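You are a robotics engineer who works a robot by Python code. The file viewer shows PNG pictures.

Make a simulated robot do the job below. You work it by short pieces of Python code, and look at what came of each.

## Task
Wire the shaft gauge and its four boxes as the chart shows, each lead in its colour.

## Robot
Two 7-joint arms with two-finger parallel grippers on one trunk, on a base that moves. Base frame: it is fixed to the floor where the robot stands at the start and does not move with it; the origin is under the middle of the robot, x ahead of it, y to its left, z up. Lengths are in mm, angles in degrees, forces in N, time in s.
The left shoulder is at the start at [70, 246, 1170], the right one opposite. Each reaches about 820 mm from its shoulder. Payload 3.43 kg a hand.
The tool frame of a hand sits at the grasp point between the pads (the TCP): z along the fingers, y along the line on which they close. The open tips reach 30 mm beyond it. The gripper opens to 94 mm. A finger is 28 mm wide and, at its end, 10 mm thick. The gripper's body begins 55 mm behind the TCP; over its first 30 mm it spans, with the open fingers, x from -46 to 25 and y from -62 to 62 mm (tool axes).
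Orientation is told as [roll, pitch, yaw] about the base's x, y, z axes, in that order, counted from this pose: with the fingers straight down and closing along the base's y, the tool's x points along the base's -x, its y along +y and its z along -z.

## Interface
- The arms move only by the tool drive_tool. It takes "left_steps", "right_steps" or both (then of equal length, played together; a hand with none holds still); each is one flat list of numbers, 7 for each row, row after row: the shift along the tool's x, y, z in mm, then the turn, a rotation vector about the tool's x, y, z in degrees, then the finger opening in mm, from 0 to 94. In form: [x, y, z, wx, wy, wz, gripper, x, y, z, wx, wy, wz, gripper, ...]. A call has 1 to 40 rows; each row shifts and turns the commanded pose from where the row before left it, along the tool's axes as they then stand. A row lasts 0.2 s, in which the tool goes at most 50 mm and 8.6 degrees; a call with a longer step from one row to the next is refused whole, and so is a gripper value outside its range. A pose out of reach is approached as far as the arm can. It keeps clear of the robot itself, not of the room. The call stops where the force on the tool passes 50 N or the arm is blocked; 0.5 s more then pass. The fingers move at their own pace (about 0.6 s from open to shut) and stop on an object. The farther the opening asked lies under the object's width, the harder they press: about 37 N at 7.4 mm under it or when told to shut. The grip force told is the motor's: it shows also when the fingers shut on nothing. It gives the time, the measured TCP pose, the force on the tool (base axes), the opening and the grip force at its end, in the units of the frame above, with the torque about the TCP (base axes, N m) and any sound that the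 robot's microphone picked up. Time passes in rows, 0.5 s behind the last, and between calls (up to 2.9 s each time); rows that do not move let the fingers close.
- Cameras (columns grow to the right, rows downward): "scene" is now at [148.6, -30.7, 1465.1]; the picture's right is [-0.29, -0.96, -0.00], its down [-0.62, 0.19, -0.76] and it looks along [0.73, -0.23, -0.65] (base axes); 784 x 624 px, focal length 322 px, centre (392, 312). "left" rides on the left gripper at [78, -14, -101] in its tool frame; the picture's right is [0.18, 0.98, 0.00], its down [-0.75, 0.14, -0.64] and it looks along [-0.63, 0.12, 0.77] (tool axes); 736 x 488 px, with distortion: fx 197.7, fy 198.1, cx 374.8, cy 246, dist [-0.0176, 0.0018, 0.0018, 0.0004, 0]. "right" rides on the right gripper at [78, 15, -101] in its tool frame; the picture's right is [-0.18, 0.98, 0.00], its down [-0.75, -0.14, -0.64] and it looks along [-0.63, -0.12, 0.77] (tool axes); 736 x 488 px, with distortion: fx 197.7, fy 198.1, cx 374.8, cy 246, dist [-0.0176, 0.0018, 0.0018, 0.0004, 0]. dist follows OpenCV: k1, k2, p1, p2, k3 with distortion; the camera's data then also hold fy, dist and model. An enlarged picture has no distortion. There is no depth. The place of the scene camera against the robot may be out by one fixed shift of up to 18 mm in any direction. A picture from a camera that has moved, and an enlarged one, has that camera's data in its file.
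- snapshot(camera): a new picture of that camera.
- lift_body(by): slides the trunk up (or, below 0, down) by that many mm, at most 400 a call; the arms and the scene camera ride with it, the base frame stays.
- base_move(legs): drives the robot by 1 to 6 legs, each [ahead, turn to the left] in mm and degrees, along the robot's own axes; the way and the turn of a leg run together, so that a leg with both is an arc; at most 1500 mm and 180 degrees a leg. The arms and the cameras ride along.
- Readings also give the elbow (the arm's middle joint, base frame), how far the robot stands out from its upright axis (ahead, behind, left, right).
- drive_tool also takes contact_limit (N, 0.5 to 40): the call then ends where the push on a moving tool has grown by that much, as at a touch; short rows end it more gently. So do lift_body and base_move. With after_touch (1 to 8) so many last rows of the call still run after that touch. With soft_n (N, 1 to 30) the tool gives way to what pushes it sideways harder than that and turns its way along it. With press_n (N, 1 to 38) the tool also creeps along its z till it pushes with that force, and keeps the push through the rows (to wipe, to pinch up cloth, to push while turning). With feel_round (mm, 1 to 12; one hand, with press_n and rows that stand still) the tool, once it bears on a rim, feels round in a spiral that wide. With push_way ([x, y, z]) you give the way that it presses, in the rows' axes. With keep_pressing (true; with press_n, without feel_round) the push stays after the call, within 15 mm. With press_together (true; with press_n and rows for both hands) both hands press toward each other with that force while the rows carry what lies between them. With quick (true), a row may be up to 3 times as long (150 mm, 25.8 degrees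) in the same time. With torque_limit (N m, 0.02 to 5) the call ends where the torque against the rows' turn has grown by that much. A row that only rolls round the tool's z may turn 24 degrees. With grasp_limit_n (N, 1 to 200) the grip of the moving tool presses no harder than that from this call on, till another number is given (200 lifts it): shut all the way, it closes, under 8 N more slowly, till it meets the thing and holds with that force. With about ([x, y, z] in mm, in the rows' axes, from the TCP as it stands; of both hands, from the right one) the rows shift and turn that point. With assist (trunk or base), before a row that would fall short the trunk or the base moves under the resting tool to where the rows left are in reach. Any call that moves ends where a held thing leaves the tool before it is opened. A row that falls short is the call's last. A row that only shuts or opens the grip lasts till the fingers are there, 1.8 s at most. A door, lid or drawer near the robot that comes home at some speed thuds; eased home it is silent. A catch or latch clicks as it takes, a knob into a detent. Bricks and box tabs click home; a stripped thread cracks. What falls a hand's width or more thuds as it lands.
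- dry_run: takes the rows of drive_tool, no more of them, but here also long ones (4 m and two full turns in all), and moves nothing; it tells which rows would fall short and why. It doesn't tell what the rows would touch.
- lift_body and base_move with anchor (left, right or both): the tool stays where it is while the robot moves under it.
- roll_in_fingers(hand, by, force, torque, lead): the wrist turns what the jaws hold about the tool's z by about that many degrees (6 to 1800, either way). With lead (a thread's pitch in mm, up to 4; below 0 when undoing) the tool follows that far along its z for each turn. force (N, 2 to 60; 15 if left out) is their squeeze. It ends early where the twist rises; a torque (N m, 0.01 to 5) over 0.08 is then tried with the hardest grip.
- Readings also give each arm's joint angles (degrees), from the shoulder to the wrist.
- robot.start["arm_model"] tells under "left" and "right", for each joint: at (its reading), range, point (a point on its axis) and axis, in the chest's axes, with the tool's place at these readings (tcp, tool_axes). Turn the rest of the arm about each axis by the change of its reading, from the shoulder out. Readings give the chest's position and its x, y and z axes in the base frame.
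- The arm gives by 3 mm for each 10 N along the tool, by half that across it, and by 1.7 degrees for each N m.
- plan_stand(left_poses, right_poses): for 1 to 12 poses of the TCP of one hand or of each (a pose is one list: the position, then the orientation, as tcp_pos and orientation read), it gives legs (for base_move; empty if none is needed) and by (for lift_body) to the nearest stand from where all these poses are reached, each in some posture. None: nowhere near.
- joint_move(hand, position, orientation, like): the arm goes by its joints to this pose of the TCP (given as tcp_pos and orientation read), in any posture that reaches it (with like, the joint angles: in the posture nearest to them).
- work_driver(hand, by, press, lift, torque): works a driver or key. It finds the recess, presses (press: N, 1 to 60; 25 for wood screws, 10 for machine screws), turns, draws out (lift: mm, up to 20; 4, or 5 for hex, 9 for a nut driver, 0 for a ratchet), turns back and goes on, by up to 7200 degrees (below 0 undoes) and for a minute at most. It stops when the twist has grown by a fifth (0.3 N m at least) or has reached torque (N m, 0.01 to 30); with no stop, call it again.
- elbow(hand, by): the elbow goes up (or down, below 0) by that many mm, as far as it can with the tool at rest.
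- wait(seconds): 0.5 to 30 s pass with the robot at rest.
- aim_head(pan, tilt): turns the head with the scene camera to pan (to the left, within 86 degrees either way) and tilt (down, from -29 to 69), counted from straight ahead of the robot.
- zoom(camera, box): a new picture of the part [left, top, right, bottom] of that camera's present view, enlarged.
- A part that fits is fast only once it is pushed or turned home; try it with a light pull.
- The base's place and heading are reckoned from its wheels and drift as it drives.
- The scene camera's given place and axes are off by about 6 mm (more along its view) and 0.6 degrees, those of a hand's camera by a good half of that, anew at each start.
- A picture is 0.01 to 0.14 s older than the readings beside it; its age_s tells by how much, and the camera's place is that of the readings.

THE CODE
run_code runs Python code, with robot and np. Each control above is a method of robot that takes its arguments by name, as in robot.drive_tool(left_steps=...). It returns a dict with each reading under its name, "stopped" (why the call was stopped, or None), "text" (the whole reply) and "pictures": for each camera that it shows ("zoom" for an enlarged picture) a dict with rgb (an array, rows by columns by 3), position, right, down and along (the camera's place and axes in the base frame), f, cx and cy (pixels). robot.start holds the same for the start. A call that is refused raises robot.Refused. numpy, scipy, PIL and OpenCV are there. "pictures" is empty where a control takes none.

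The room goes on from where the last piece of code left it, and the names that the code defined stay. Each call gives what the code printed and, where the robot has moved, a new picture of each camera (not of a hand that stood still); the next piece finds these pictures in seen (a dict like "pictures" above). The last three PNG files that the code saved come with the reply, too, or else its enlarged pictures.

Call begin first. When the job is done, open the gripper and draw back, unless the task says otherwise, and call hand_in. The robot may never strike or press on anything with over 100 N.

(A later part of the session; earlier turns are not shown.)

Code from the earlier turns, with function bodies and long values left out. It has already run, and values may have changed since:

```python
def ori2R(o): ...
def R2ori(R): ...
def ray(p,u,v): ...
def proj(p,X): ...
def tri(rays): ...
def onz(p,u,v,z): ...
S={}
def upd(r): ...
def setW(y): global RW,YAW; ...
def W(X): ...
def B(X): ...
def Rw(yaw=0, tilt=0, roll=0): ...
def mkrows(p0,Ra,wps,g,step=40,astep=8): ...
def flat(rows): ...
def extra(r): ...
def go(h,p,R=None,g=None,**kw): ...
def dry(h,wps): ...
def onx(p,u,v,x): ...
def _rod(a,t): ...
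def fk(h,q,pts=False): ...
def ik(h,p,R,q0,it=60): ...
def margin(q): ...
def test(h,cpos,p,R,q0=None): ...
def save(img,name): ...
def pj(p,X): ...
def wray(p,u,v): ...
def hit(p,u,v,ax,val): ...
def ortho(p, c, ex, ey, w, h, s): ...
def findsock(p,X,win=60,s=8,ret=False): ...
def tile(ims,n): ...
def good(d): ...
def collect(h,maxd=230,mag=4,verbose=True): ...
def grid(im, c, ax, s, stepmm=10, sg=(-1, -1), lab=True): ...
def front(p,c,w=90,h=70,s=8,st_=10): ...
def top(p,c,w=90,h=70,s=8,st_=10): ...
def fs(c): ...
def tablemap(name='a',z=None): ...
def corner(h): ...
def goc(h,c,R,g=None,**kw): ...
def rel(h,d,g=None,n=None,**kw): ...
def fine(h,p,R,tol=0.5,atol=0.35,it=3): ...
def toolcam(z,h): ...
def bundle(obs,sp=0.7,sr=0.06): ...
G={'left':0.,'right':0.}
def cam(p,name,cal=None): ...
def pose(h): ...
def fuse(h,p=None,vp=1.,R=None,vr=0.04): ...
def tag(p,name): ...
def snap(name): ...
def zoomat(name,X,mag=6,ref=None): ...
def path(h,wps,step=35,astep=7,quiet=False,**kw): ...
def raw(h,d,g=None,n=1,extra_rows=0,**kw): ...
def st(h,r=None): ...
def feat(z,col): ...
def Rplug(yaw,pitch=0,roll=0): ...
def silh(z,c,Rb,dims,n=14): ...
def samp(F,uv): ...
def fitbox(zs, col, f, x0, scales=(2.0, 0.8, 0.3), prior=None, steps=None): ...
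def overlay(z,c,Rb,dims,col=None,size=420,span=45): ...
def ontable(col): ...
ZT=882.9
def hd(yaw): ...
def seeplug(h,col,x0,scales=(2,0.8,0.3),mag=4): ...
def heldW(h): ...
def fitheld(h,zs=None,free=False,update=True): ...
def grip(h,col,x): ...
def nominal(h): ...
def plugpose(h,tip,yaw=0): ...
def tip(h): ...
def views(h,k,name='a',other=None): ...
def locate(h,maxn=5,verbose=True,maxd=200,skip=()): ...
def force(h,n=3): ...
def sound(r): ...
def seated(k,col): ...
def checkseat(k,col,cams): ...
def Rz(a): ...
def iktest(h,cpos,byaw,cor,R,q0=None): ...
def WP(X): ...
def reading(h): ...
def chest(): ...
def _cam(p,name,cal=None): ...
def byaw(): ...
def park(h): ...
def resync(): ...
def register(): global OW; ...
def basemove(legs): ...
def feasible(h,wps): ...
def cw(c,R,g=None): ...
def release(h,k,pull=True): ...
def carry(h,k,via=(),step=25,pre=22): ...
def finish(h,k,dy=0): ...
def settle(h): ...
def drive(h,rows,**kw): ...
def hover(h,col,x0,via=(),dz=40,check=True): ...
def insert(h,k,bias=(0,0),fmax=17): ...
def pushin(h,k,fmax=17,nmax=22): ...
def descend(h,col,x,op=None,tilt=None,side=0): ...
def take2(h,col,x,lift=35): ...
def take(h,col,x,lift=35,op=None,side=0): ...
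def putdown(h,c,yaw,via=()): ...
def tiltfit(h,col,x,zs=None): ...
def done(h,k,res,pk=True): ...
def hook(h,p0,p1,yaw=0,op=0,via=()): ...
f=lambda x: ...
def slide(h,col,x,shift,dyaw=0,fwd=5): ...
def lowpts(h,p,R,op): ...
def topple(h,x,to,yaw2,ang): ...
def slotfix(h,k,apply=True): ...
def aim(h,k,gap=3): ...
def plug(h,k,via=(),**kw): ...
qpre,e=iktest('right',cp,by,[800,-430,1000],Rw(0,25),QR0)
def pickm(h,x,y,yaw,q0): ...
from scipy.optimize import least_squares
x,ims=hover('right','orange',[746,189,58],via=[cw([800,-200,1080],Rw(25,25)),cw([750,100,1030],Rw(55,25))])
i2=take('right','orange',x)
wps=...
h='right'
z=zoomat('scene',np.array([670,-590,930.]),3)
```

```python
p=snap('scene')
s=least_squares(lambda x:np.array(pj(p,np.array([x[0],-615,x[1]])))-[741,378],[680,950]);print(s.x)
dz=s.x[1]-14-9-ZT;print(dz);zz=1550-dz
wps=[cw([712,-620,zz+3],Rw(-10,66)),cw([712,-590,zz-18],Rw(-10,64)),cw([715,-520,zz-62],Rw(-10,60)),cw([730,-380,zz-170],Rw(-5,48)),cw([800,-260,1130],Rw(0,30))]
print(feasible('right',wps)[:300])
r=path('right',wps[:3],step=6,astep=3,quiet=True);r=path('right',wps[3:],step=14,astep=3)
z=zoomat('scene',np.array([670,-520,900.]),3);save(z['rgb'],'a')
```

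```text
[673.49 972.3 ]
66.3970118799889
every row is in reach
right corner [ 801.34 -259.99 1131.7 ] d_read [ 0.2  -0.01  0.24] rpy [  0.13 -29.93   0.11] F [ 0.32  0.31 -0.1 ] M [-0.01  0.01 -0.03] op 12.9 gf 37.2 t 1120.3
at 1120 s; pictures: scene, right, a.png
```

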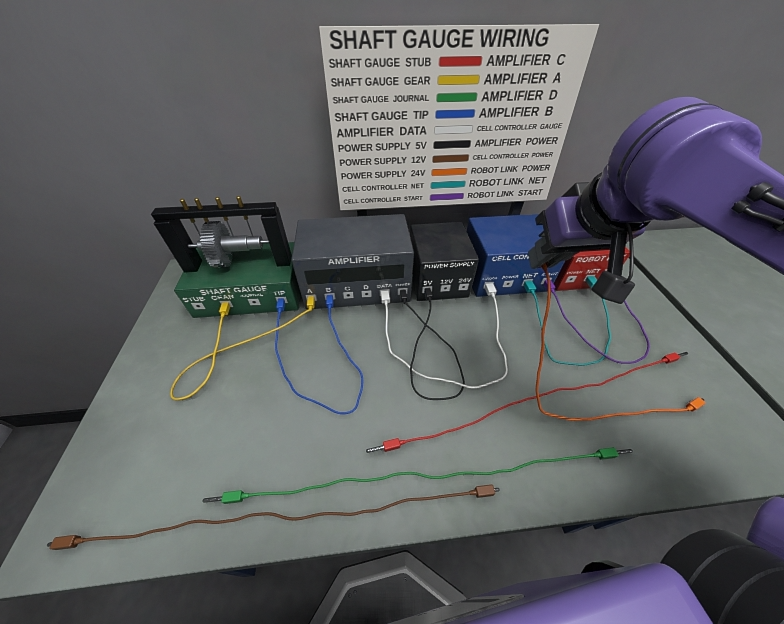

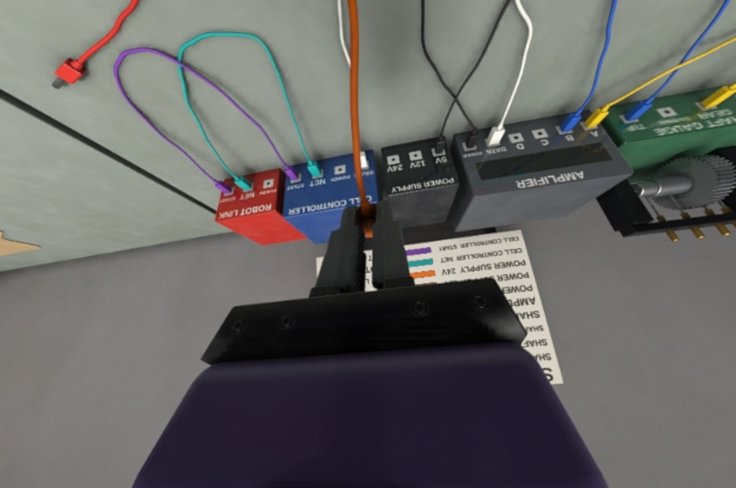

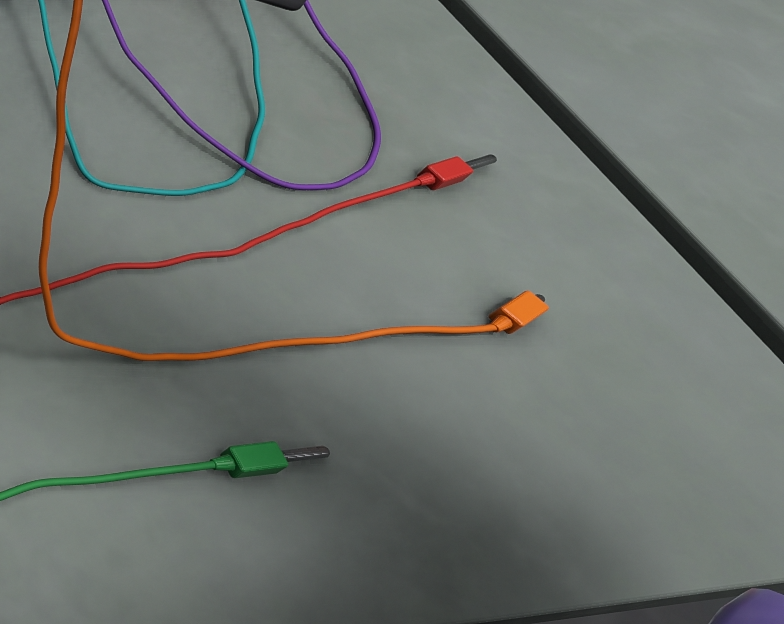

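```python
k='24V';res=plug(h,k,[cw([890,-228,990],Rw(0,25))])
```

```text
right corner [ 926.63 -225.07  919.12] d_read [-0.16  0.56 -1.19] rpy [  0. -25.  -0.] F [-0.5   0.58  0.2 ] M [-0.03  0.01 -0.01] op 12.9 gf 36.8 t 1124.1
slot [ 0.   -0.12  0.2 ] 17.9 17.7
tip-sock [-12.18   1.48  -1.1 ]
slot [ 0.    0.48 -0.8 ] 17.1 16.0
tip-sock [-4.96 -0.5   0.82]
slot [0.   0.65 0.81] 14.5 12.8
tip-sock [-2.94 -0.68 -0.84]
slot [0.   0.31 0.06] 11.9 13.1
tip-sock [-3.   -0.31 -0.06]
held fit [ 0.44  0.32 -0.04  0.33 -0.28 -1.13] score 0.15 centre in tool [-2.87  0.32 28.24]
   >> stopped in row 1 (right hand): the force on the tool changed by as much as was asked; the commanded pose now lies on the row's line, as far alon
   [0.6 0.  0. ] [-1.2 -0.1 -0.2] [0.01 0.06 0.  ]
   [2.1 0.  0. ] [-2.6  0.3 -0.3] [0.04 0.05 0.01]
   [3.6 0.  0. ] [-4.7  0.2  0.1] [-0.01  0.12 -0.02]
   [5.1 0.  0. ] [-6.  -0.6  0. ] [-0.02  0.15 -0.03]
   [6.6 0.  0. ] [-7.8 -1.3  0.2] [-0.02  0.2  -0.08]
   [ 8.1 -0.3  0. ] [-8.9 -0.6  0.6] [-0.08  0.13 -0.04]
   [ 9.6 -0.3  0. ] [-10.4   0.2   0.2] [-0.02  0.26  0.02]
   >> heard: snap
   [11.1 -0.3  0. ] [-8.   0.5 -0.7] [ 0.03  0.26 -0.02]
   [12.6 -0.3  0. ] [-7.9  0.2  1.3] [ 0.02  0.15 -0.01]
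   [14.1 -0.3  0.3] [-11.6  -0.1  -0.1] [-0.01  0.25 -0.03]
   [15.6 -0.3  0.3] [-16.   -0.2  -1. ] [0.03 0.3  0.  ]
   [17.1 -0.3  0.3] [-18.7  -0.2  -1. ] [0.03 0.39 0.02]
snap True unloaded depth 10.0 of 9.5
home
at 1142 s; pictures: scene, right, left, c.png
```

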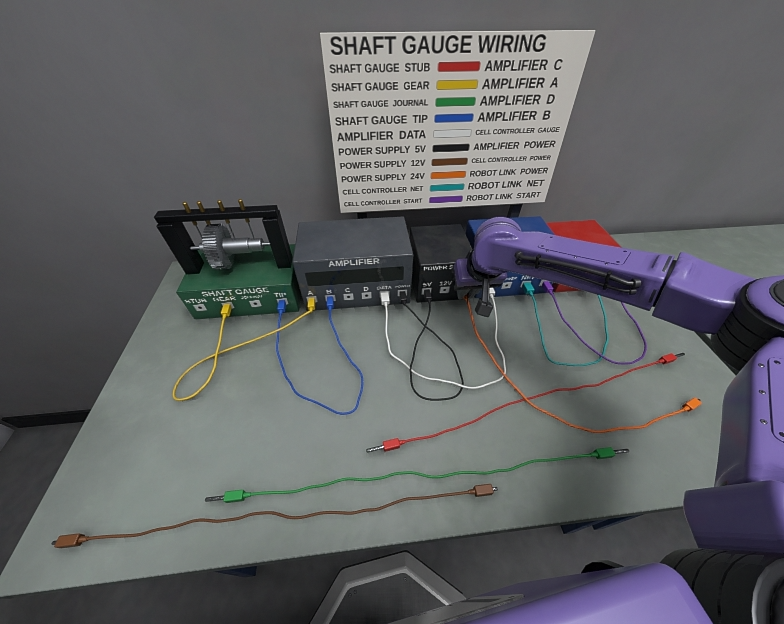

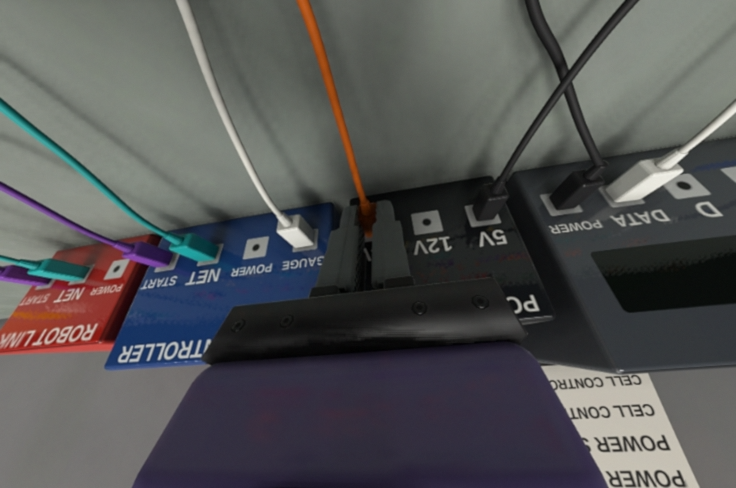

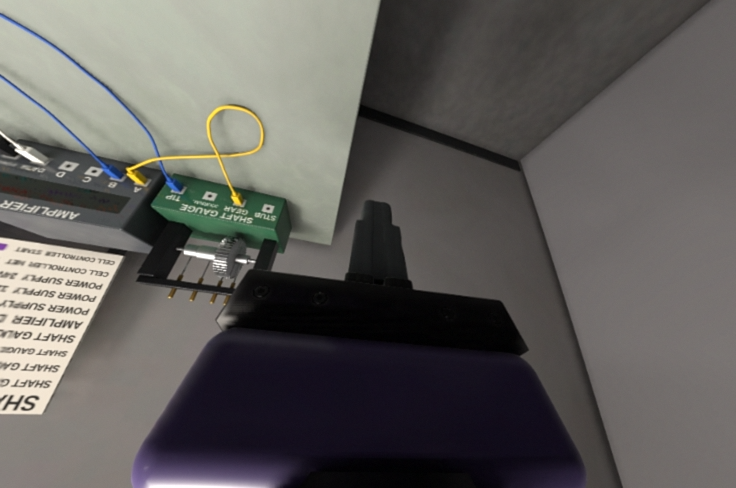

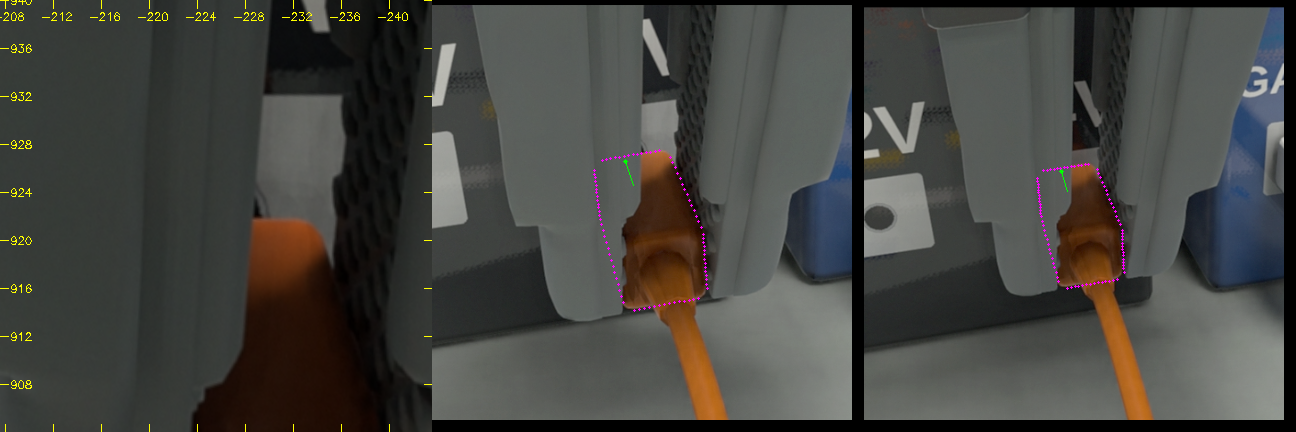

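```python
done(h,k,res,pk=False)
path(h,[([880,-240,1040],None)],quiet=True)
b1=checkseat(k,'orange',['scene'])
x,ims=hover('right','orange',[668,-585,-72],via=[cw([760,-520,1060],Rw(-40,25))])
if x is not None: save(tile(b1+ims,3),'c')
```

```text
pull [ 3.16  2.41 -2.84] 5.517999262263402
right corner [ 911.74 -225.6   959.25] d_read [ 1.25 -1.06 -0.31] rpy [  0. -25.  -0.] F [-0.22  0.04  0.1 ] M [-0.02 -0.04  0.  ] op 19.7 gf 0.1 t 1151.7
no sockets
seat 24V orange [ 0.74  0.05 -0.07 -0.19] score 0.23
seat 24V orange [0.18 0.1  0.   4.35] score 0.24
plug scene orange [ 668.02 -588.19  -68.52] score 0.30
right corner [ 660.68 -567.95  923.33] d_read [1.54 0.1  1.1 ] rpy [  0.   -25.   -68.52] F [-0.01 -0.32 -0.4 ] M [-0.02  0.03 -0.02] op 25.1 gf 0.1 t 1158.8
q [115.1, 128.6, 67.7, 123.3, -93.5, -107.4, 104.8]
no sockets
plug right orange [ 667.21 -587.53  -70.53] score 0.27
at 1159 s; pictures: scene, right, b.png, c.png
```

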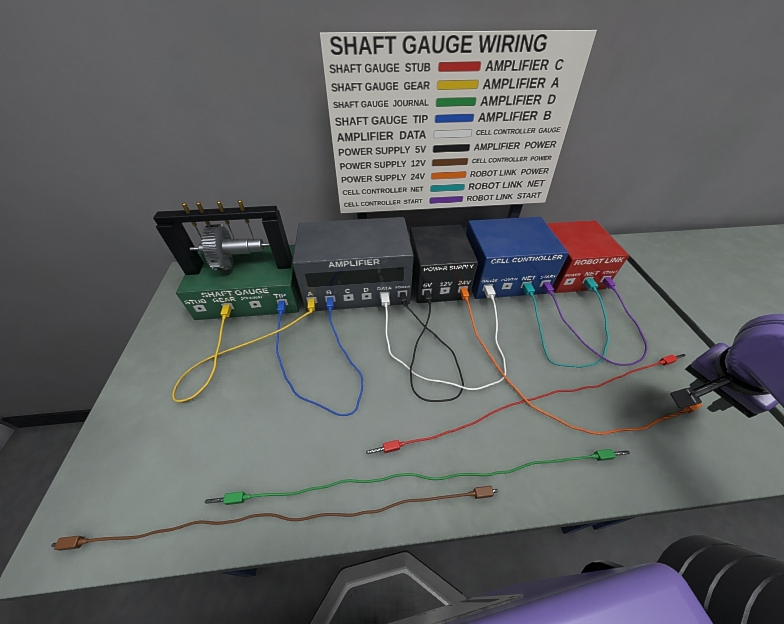

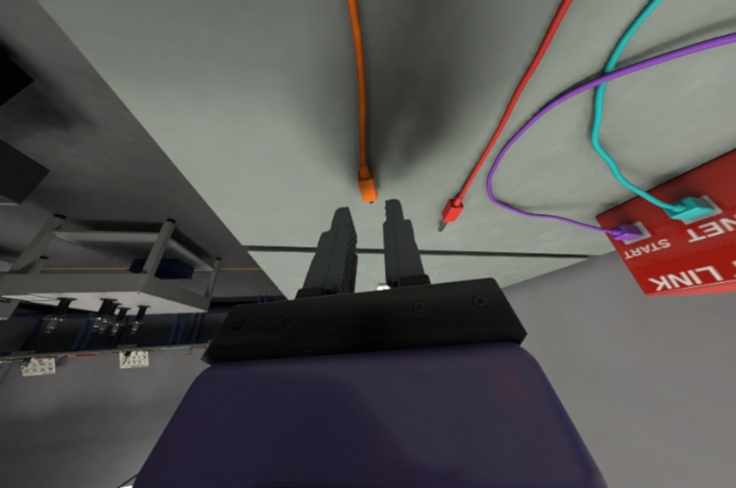

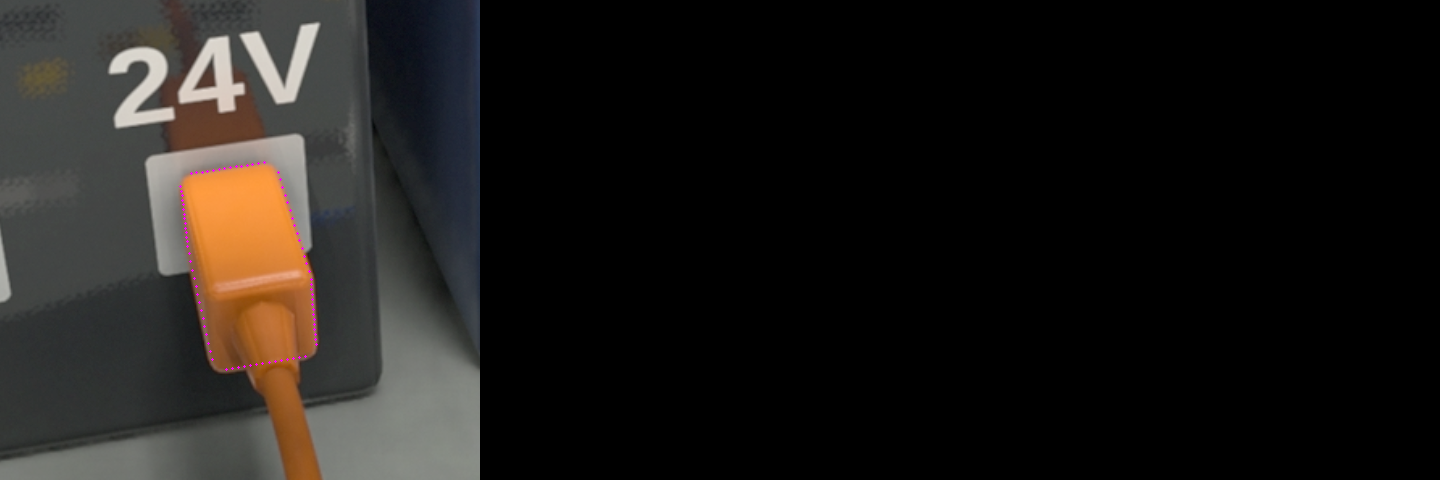

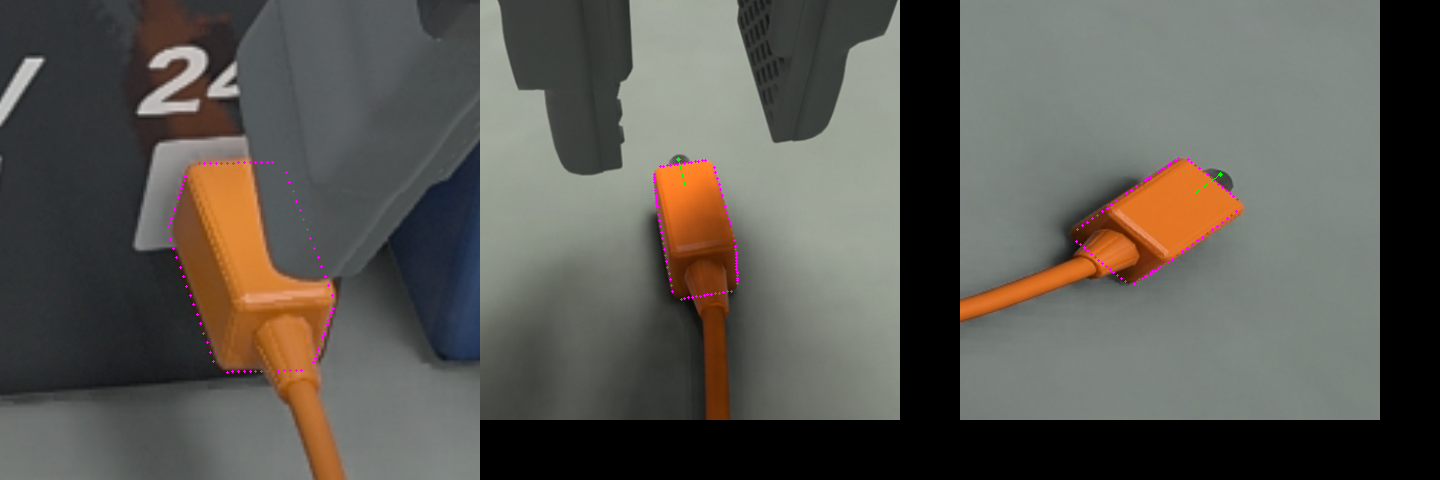

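```python
i2=take('right','orange',x)
if i2:
    save(tile(i2,3),'b');k='RPOW'
    if carry(h,k,[cw([680,-560,1000],Rw(-60,25)),cw([740,-520,1180],Rw(-25,30)),cw([860,-495,1170],Rw(0,30)),cw([895,-491,1000],Rw(0,25))]):
        im=aim(h,k,gap=10);ims=[im]+fitheld(h,update=False);save(tile(ims,3),'c')
```

```text
no sockets
right corner [ 662.53 -574.6   882.74] d_read [-0.23 -2.02 -0.81] rpy [ -0.04 -24.98 -70.48] F [-0.29 -0.09 -0.8 ] M [0.03 0.01 0.  ] op 23.1 gf 0.0 t 1164.1
plug right orange [ 667.55 -587.86  -70.46] score 0.23
shift since hover [ 0.34 -0.33  0.07]
right corner [ 662.53 -574.6   882.74] d_read [-0.36 -1.96 -0.81] rpy [ -0.04 -24.98 -70.48] F [ 0.13 -0.07  0.6 ] M [-0.   -0.03  0.02] op 12.9 gf 36.8 t 1165.1
right corner [ 662.53 -574.74  917.65] d_read [ 0.01 -0.97 -0.62] rpy [ -0.04 -24.98 -70.48] F [ 0.44 -0.07  0.5 ] M [ 0.04 -0.01 -0.01] op 12.9 gf 36.9 t 1166.3
held fit [ 0.36  0.05 -0.03  0.39 -0.24 -0.13] score 0.18 centre in tool [-3.8   0.22 28.72]
right corner [ 925.76 -491.75  920.9 ] d_read [-0.13 -0.88  0.54] rpy [  0. -25.  -0.] F [ 0.91 -0.24 -0.2 ] M [ 0.   -0.01  0.03] op 12.9 gf 37.2 t 1173.3
slot [0.   1.38 0.1 ] 17.5 11.0
tip-sock [-17.87  -0.85  -0.64]
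slot [0.   0.63 0.45] 16.7 16.4
tip-sock [-11.95  -0.63  -0.47]
slot [ 0.   -0.14  0.12] 17.0 16.4
tip-sock [-9.99  0.18 -0.12]
held fit [ 0.16  0.25 -0.05  0.06 -0.64 -0.23] score 0.15 centre in tool [-3.64  0.25 28.63]
at 1176 s; pictures: scene, right, b.png, c.png
```

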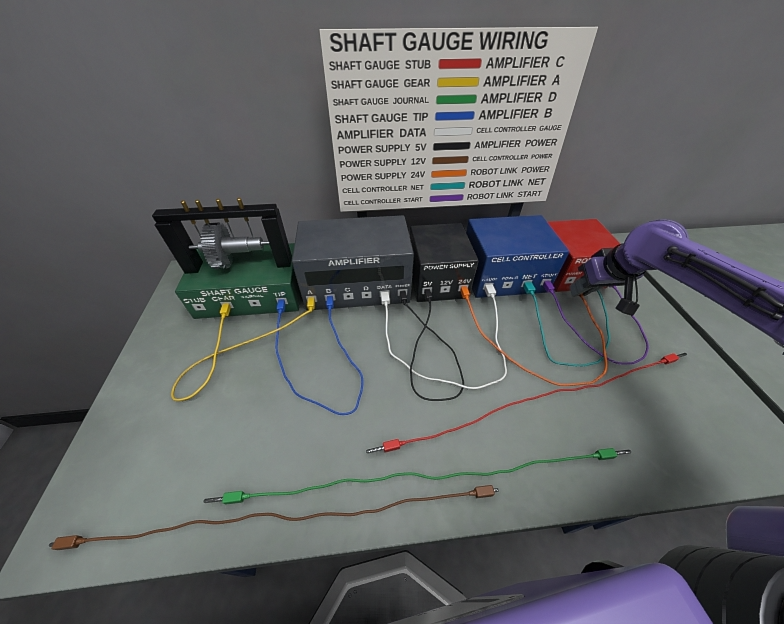

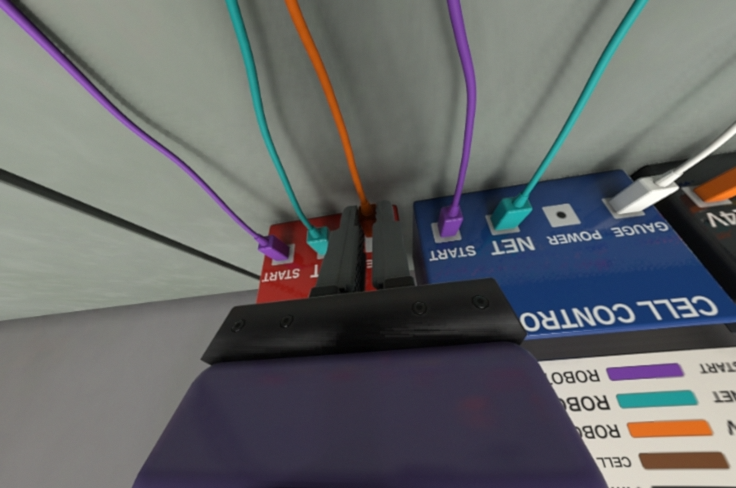

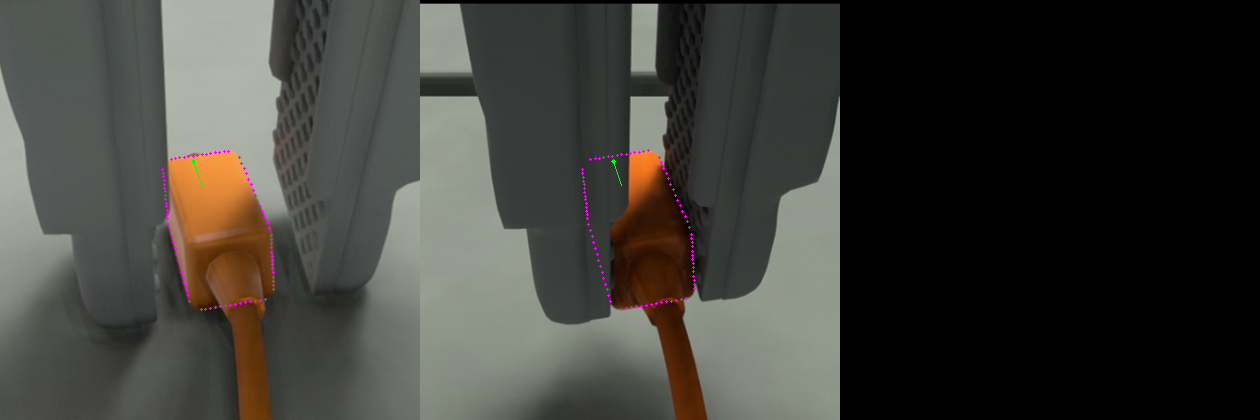

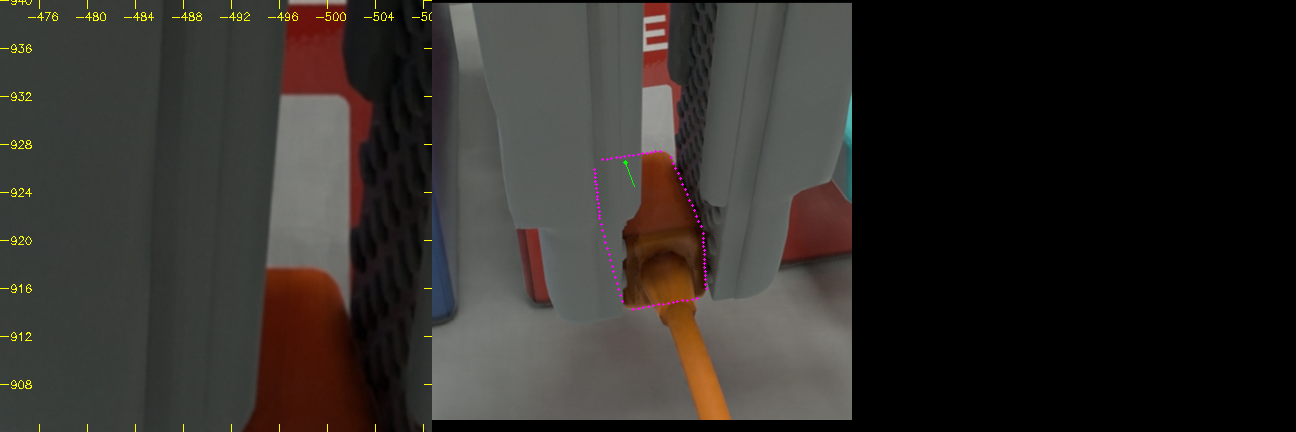

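```python
res=insert(h,k);print(res);done(h,k,res)
if res=='home': tablemap()
```

```text
[0.6 0.1 0. ] [-1.1 -1.3 -1.2] [-0.06  0.11 -0.05]
   [ 2.1 -0.2 -0.3] [-2.7  0.2 -0.7] [ 0.    0.09 -0.01]
   [ 3.6 -0.2 -0.3] [-3.8 -0.8 -0.9] [-0.02  0.11 -0.02]
   [ 5.1 -0.2 -0.3] [-5.7 -0.9 -0.2] [-0.03  0.15  0.02]
   [ 6.6 -0.2 -0.3] [-7.2 -0.7 -0.8] [-0.03  0.2  -0.04]
   [ 8.1 -0.2 -0.3] [-8.4  0.5 -1.3] [0.04 0.24 0.  ]
   [ 9.6 -0.2 -0.6] [-10.6   0.6  -0.6] [0.01 0.33 0.  ]
   >> heard: snap
   [11.1 -0.2 -0.6] [-8.  -0.2 -0.8] [0.01 0.23 0.01]
   [12.6 -0.2 -0.6] [-8.2 -0.8 -1. ] [-0.02  0.23  0.01]
   [14.1 -0.2 -0.6] [-12.3   0.6  -0.7] [0.02 0.33 0.06]
   [15.6 -0.2 -0.6] [-14.5   0.8  -1. ] [0.02 0.35 0.08]
   [17.1 -0.2 -0.6] [-19.1   4.   -1.2] [0.1  0.44 0.12]
snap True unloaded depth 9.8 of 9.5
home
pull [ 5.05 -2.71 -0.93] 8.050837775411424
right corner [ 912.1  -490.19  958.67] d_read [-0.48  1.42  0.36] rpy [  0. -25.  -0.] F [-0.14  0.79 -0.2 ] M [-0.01  0.01  0.  ] op 19.9 gf 0.0 t 1199.8
locate right [-0.6   0.61 -0.22  0.15  0.04  0.07] ['CPOW'] maxres 0.01
seat RPOW orange [ 0.81  0.77 -0.23 -3.12] score 0.16
seat RPOW orange [ 0.22 -0.3   0.3   0.14] score 0.19
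at 1203 s; pictures: scene, right, b.png, a.png
```

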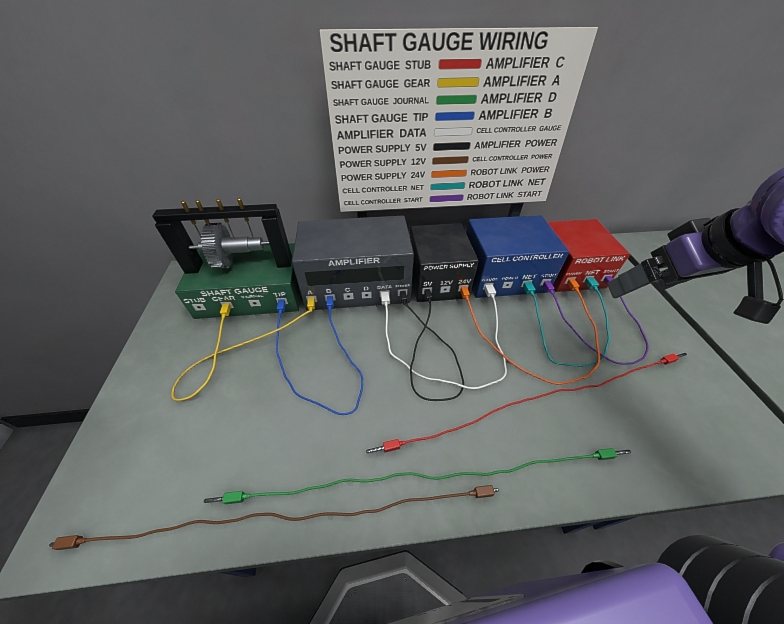

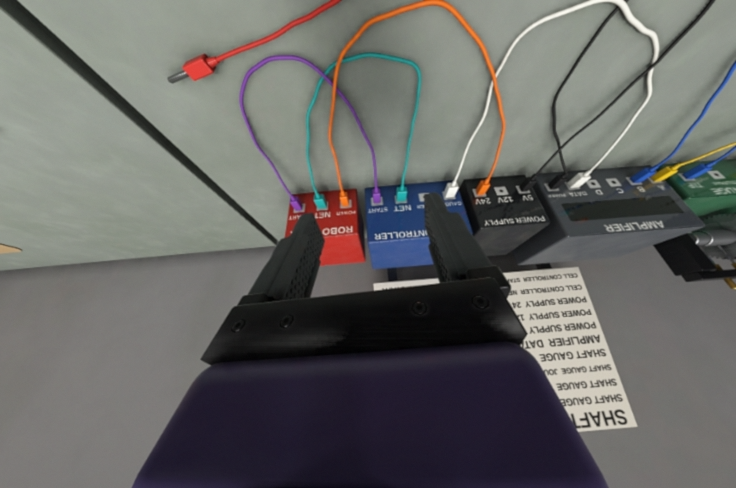

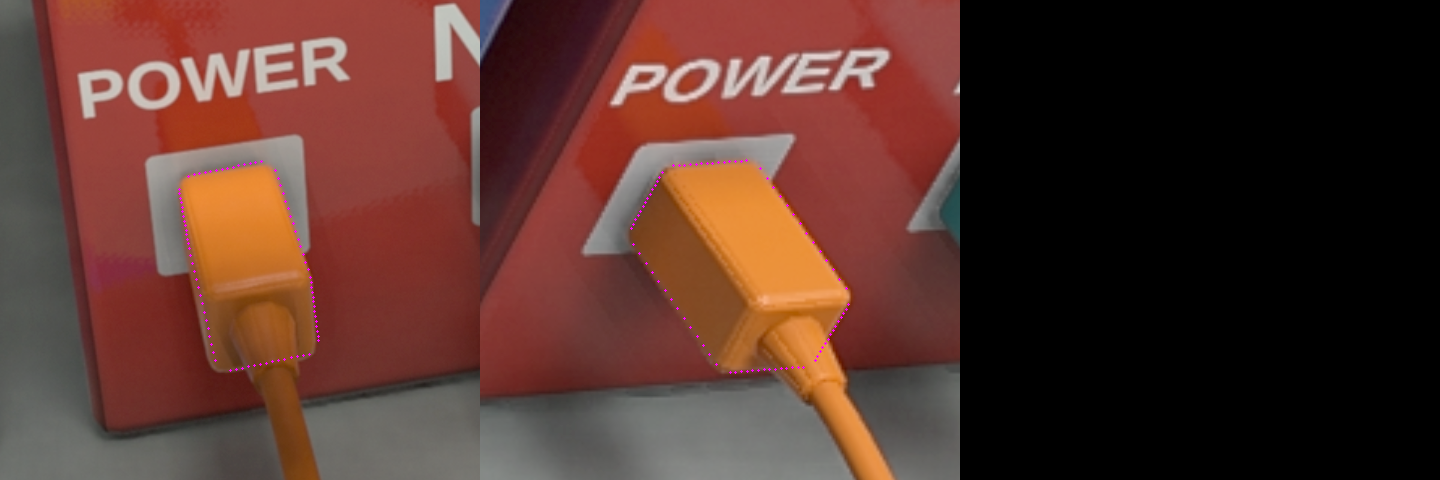

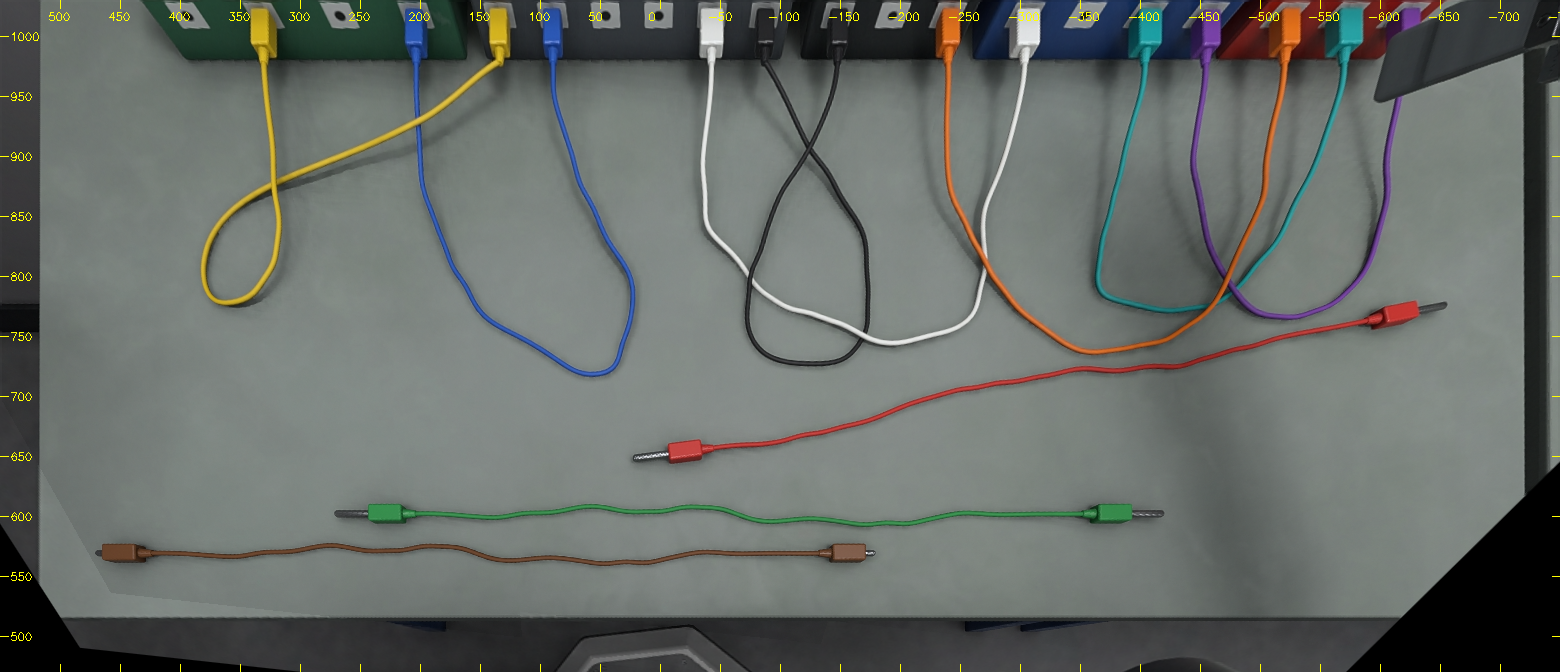

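```python
cp,by=chest()[0],byaw()
qpreL,e=iktest('left',cp,by,[800,430,1000],Rw(0,25),S['left_joint angles']);print(qpreL,e)
for yaw in(120,90,60,30,0,-45,-90):
    print('yaw',yaw)
    for x_ in(720,660,600):
        print('  x',x_,[int(pickm('left',x_,y,yaw,qpreL)) for y in(-160,-50,50,150,230,300,380,450)])
print('green L right',pickm('right',602,230,90,qpre),'green R right',pickm('right',601,-378,-90,qpre),'green R left',pickm('left',601,-378,-90,qpreL))
print('brown L left',pickm('left',570,450,90,qpreL),'brown R left',pickm('left',569,-156,-90,qpreL),'brown L right',pickm('right',570,450,90,qpre))
```

```text
[115.97  77.8   66.94 111.22 -72.74 -80.37  50.94] 3.3721841118041e-13
yaw 120
  x 720 [-315, -192, -92, -12, 2, 6, 10, 15]
  x 660 [-329, -204, -100, -18, 1, 4, 8, 13]
  x 600 [-366, -229, -117, -27, 0, 3, 6, 0]
yaw 90
  x 720 [-256, -119, -25, 2, 7, 10, 15, 13]
  x 660 [-262, -137, -44, 0, 4, 6, 12, 1]
  x 600 [-296, -167, -69, -5, 1, 1, -8, -4]
yaw 60
  x 720 [-187, -26, 4, 11, 17, 13, 16, 19]
  x 660 [-185, -57, 0, 7, 8, 2, 4, 8]
  x 600 [-217, -97, -20, 2, -15, -55, -70, -26]
yaw 30
  x 720 [-91, 7, 17, 18, 11, 9, 10, 15]
  x 660 [-100, 3, 8, 7, 0, -25, -6, 5]
  x 600 [-126, -12, -1, -20, -112, -165, -138, -50]
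yaw 0
  x 720 [3, 21, 22, 11, 7, 7, 11, 18]
  x 660 [1, 18, 12, 0, -49, -50, 0, 8]
  x 600 [-17, 13, 4, -102, -206, -213, -110, 0]
yaw -45
  x 720 [16, 31, 19, 13, 12, 15, 23, 32]
  x 660 [16, 21, 8, 1, 0, 4, 12, 22]
  x 600 [14, 13, -12, -124, -131, -68, 3, 14]
yaw -90
  x 720 [20, 39, 30, 26, 27, 31, 39, 50]
  x 660 [21, 28, 18, 13, 14, 19, 27, 38]
  x 600 [21, 18, 7, 1, 3, 8, 17, 28]
green L right 25.65632757128823 green R right -60.16201328831099 green R left -264.44402904557967
brown L left -4.098216919232081 brown R left 21.67628899702829 brown L right -236.55688321496277
at 1203 s; pictures: none, as the robot has not moved
```

```python
h='right'
x,ims=hover(h,'red',[767,-615,-78],via=[cw([770,-580,1040],Rw(-45,25))])
if x is not None: save(tile(ims,3),'b')
```

```text
plug scene red [ 767.92 -613.15  -79.28] score 0.37
right corner [ 763.82 -592.16  922.5 ] d_read [-0.16 -0.88 -1.06] rpy [  0.   -25.   -79.28] F [ 0.29  0.41 -0.7 ] M [-0.02 -0.02  0.01] op 25.8 gf 0.1 t 1207.8
q [99.4, 101.4, 75.0, 100.2, -87.2, -99.8, 118.4]
no sockets
plug right red [ 767.66 -612.82  -79.12] score 0.24
at 1208 s; pictures: scene, right, b.png
```

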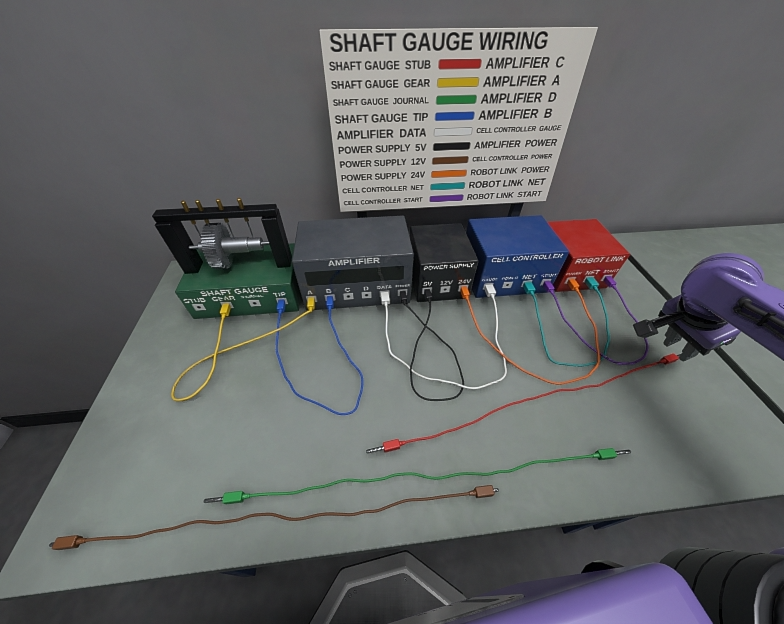

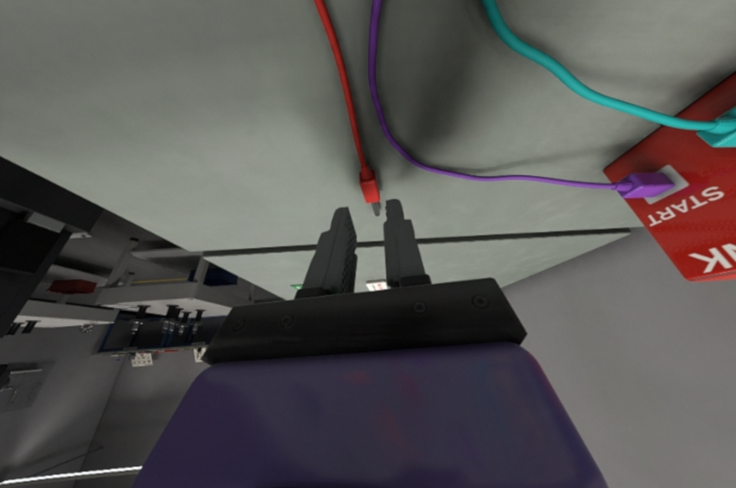

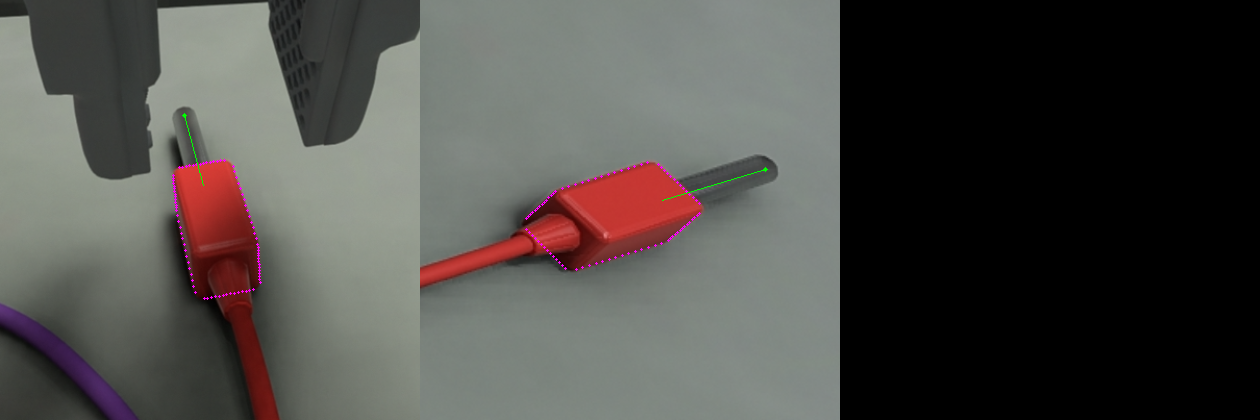

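```python
i2=take(h,'red',x)
if i2: save(tile(i2,3),'b')
wps=[cw([730,-540,1050],Rw(-55,28)),cw([720,-430,1250],Rw(-20,48)),cw([720,-230,1400],Rw(10,65)),cw([705,-50,1470],Rw(35,70)),cw([700,-40,1545],Rw(38,72)),cw([700,-120,1545],Rw(30,72))]
w2=[cw([705,-120,1490],Rw(30,70)),cw([710,0,1430],Rw(35,66)),cw([730,130,1300],Rw(35,50)),cw([820,80,1100],Rw(10,30)),cw([880,43,990],Rw(0,25))]
print(feasible('right',wps+w2)[:400])
```

```text
no sockets
right corner [ 765.58 -599.36  882.86] d_read [ 2.24 -0.86  0.38] rpy [  0.01 -24.96 -79.17] F [ 0.44 -0.39  0.6 ] M [-0.01 -0.    0.  ] op 23.9 gf 0.1 t 1213.3
plug right red [ 766.98 -610.78  -79.11] score 0.24
shift since hover [-0.68  2.04  0.01]
right corner [ 765.58 -599.36  882.86] d_read [ 2.36 -0.92  0.28] rpy [  0.01 -24.96 -79.17] F [-0.1  -0.35  0.3 ] M [-0.01  0.02  0.01] op 13.0 gf 36.9 t 1214.3
right corner [ 765.78 -599.32  917.82] d_read [ 1.36  0.26 -0.28] rpy [  0.01 -24.96 -79.17] F [-0.14  0.79  0.5 ] M [ 0.01 -0.01  0.  ] op 13.0 gf 37.3 t 1215.5
held fit [ 1.35  0.33 -0.05  0.27 -0.84 -0.79] score 0.19 centre in tool [-2.31  0.19 28.42]
every row is in reach
at 1215 s; pictures: scene, right, b.png
```

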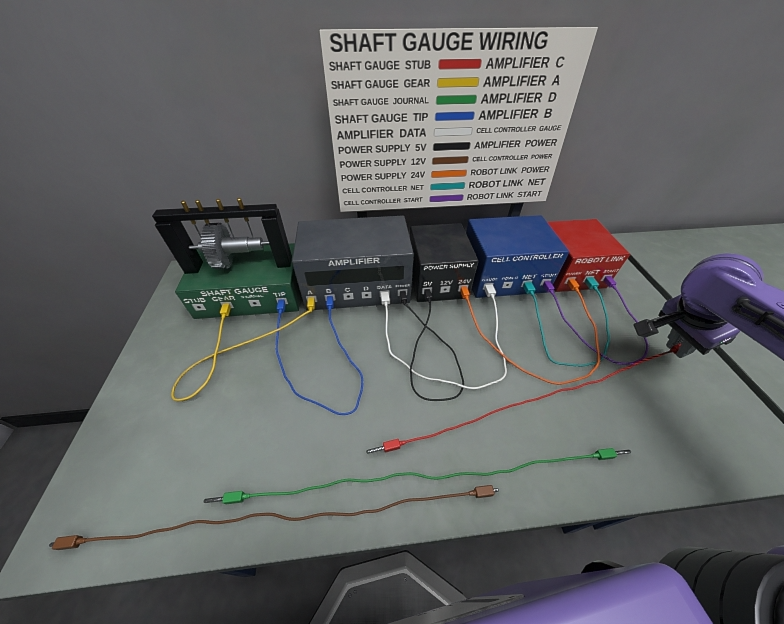

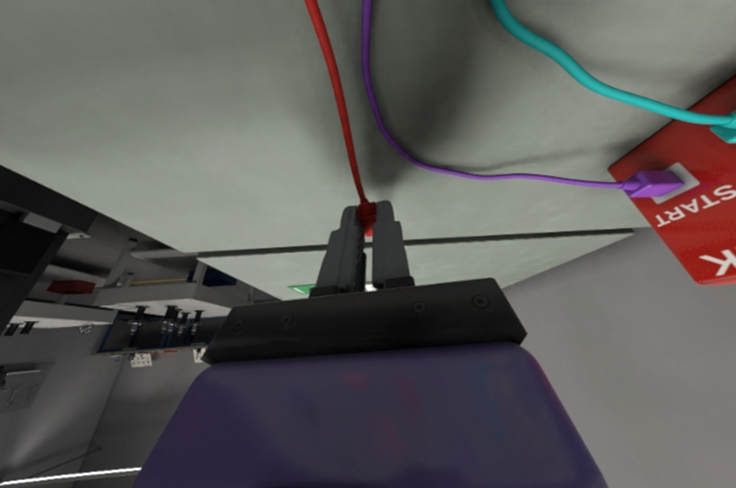

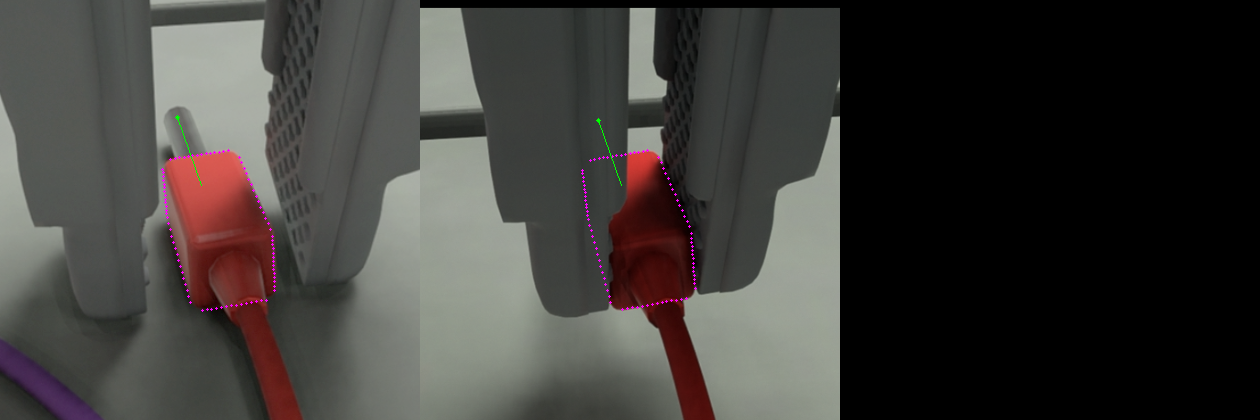

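```python
path(h,wps[:4],step=22,astep=4,quiet=True);path(h,wps[4:5],step=6,quiet=True);path(h,wps[5:],step=6,quiet=True);upd(robot.wait(seconds=3));st(h)
z=zoomat('scene',np.array([670,-120,930.]),3);save(z['rgb'],'a')
```

```text
right corner [ 700.42 -119.85 1543.58] d_read [ 0.63 -0.   -1.76] rpy [  0.3  -71.96  29.88] F [ 0.48  0.15 -0.8 ] M [-0.   -0.03  0.  ] op 13.0 gf 36.6 t 1233.1
at 1233 s; pictures: scene, right, a.png
```

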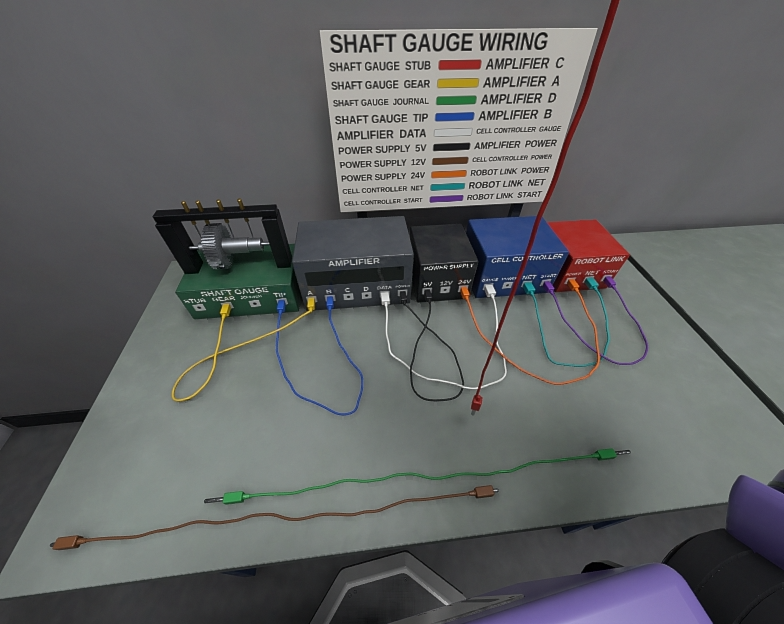

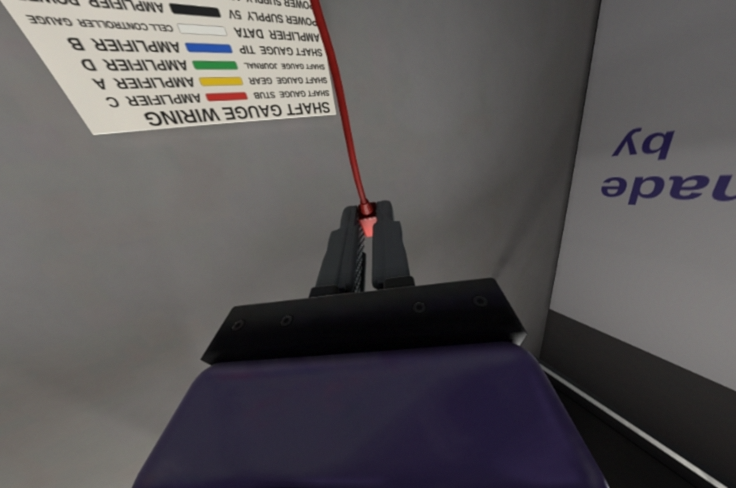

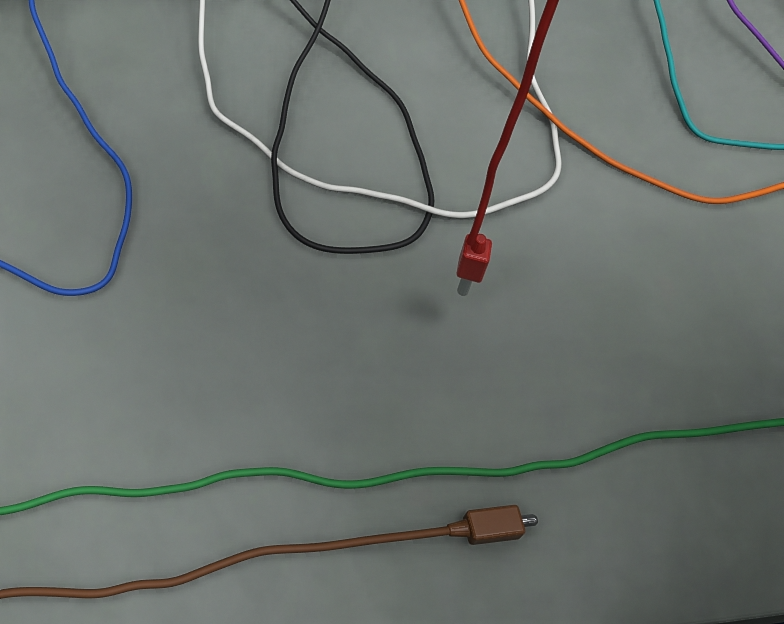

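```python
wps=[cw([700,-100,1545],Rw(30,72)),cw([700,-100,1505],Rw(30,72)),cw([700,-65,1483],Rw(30,72)),cw([702,0,1448],Rw(32,68)),cw([720,140,1330],Rw(35,52)),cw([810,100,1130],Rw(12,32))]
print(feasible('right',wps)[:300])
r=path(h,wps[:4],step=6,astep=3,quiet=True);r=path(h,wps[4:],step=14,astep=3)
z=zoomat('scene',np.array([670,-30,900.]),3);save(z['rgb'],'a')
```

```text
every row is in reach
right corner [ 809.18  100.78 1131.49] d_read [-0.11  0.11  0.2 ] rpy [ -0.07 -32.    12.19] F [-0.23 -0.6   0.8 ] M [ 0.02 -0.04 -0.04] op 13.0 gf 36.7 t 1249.4
at 1249 s; pictures: scene, right, a.png
```

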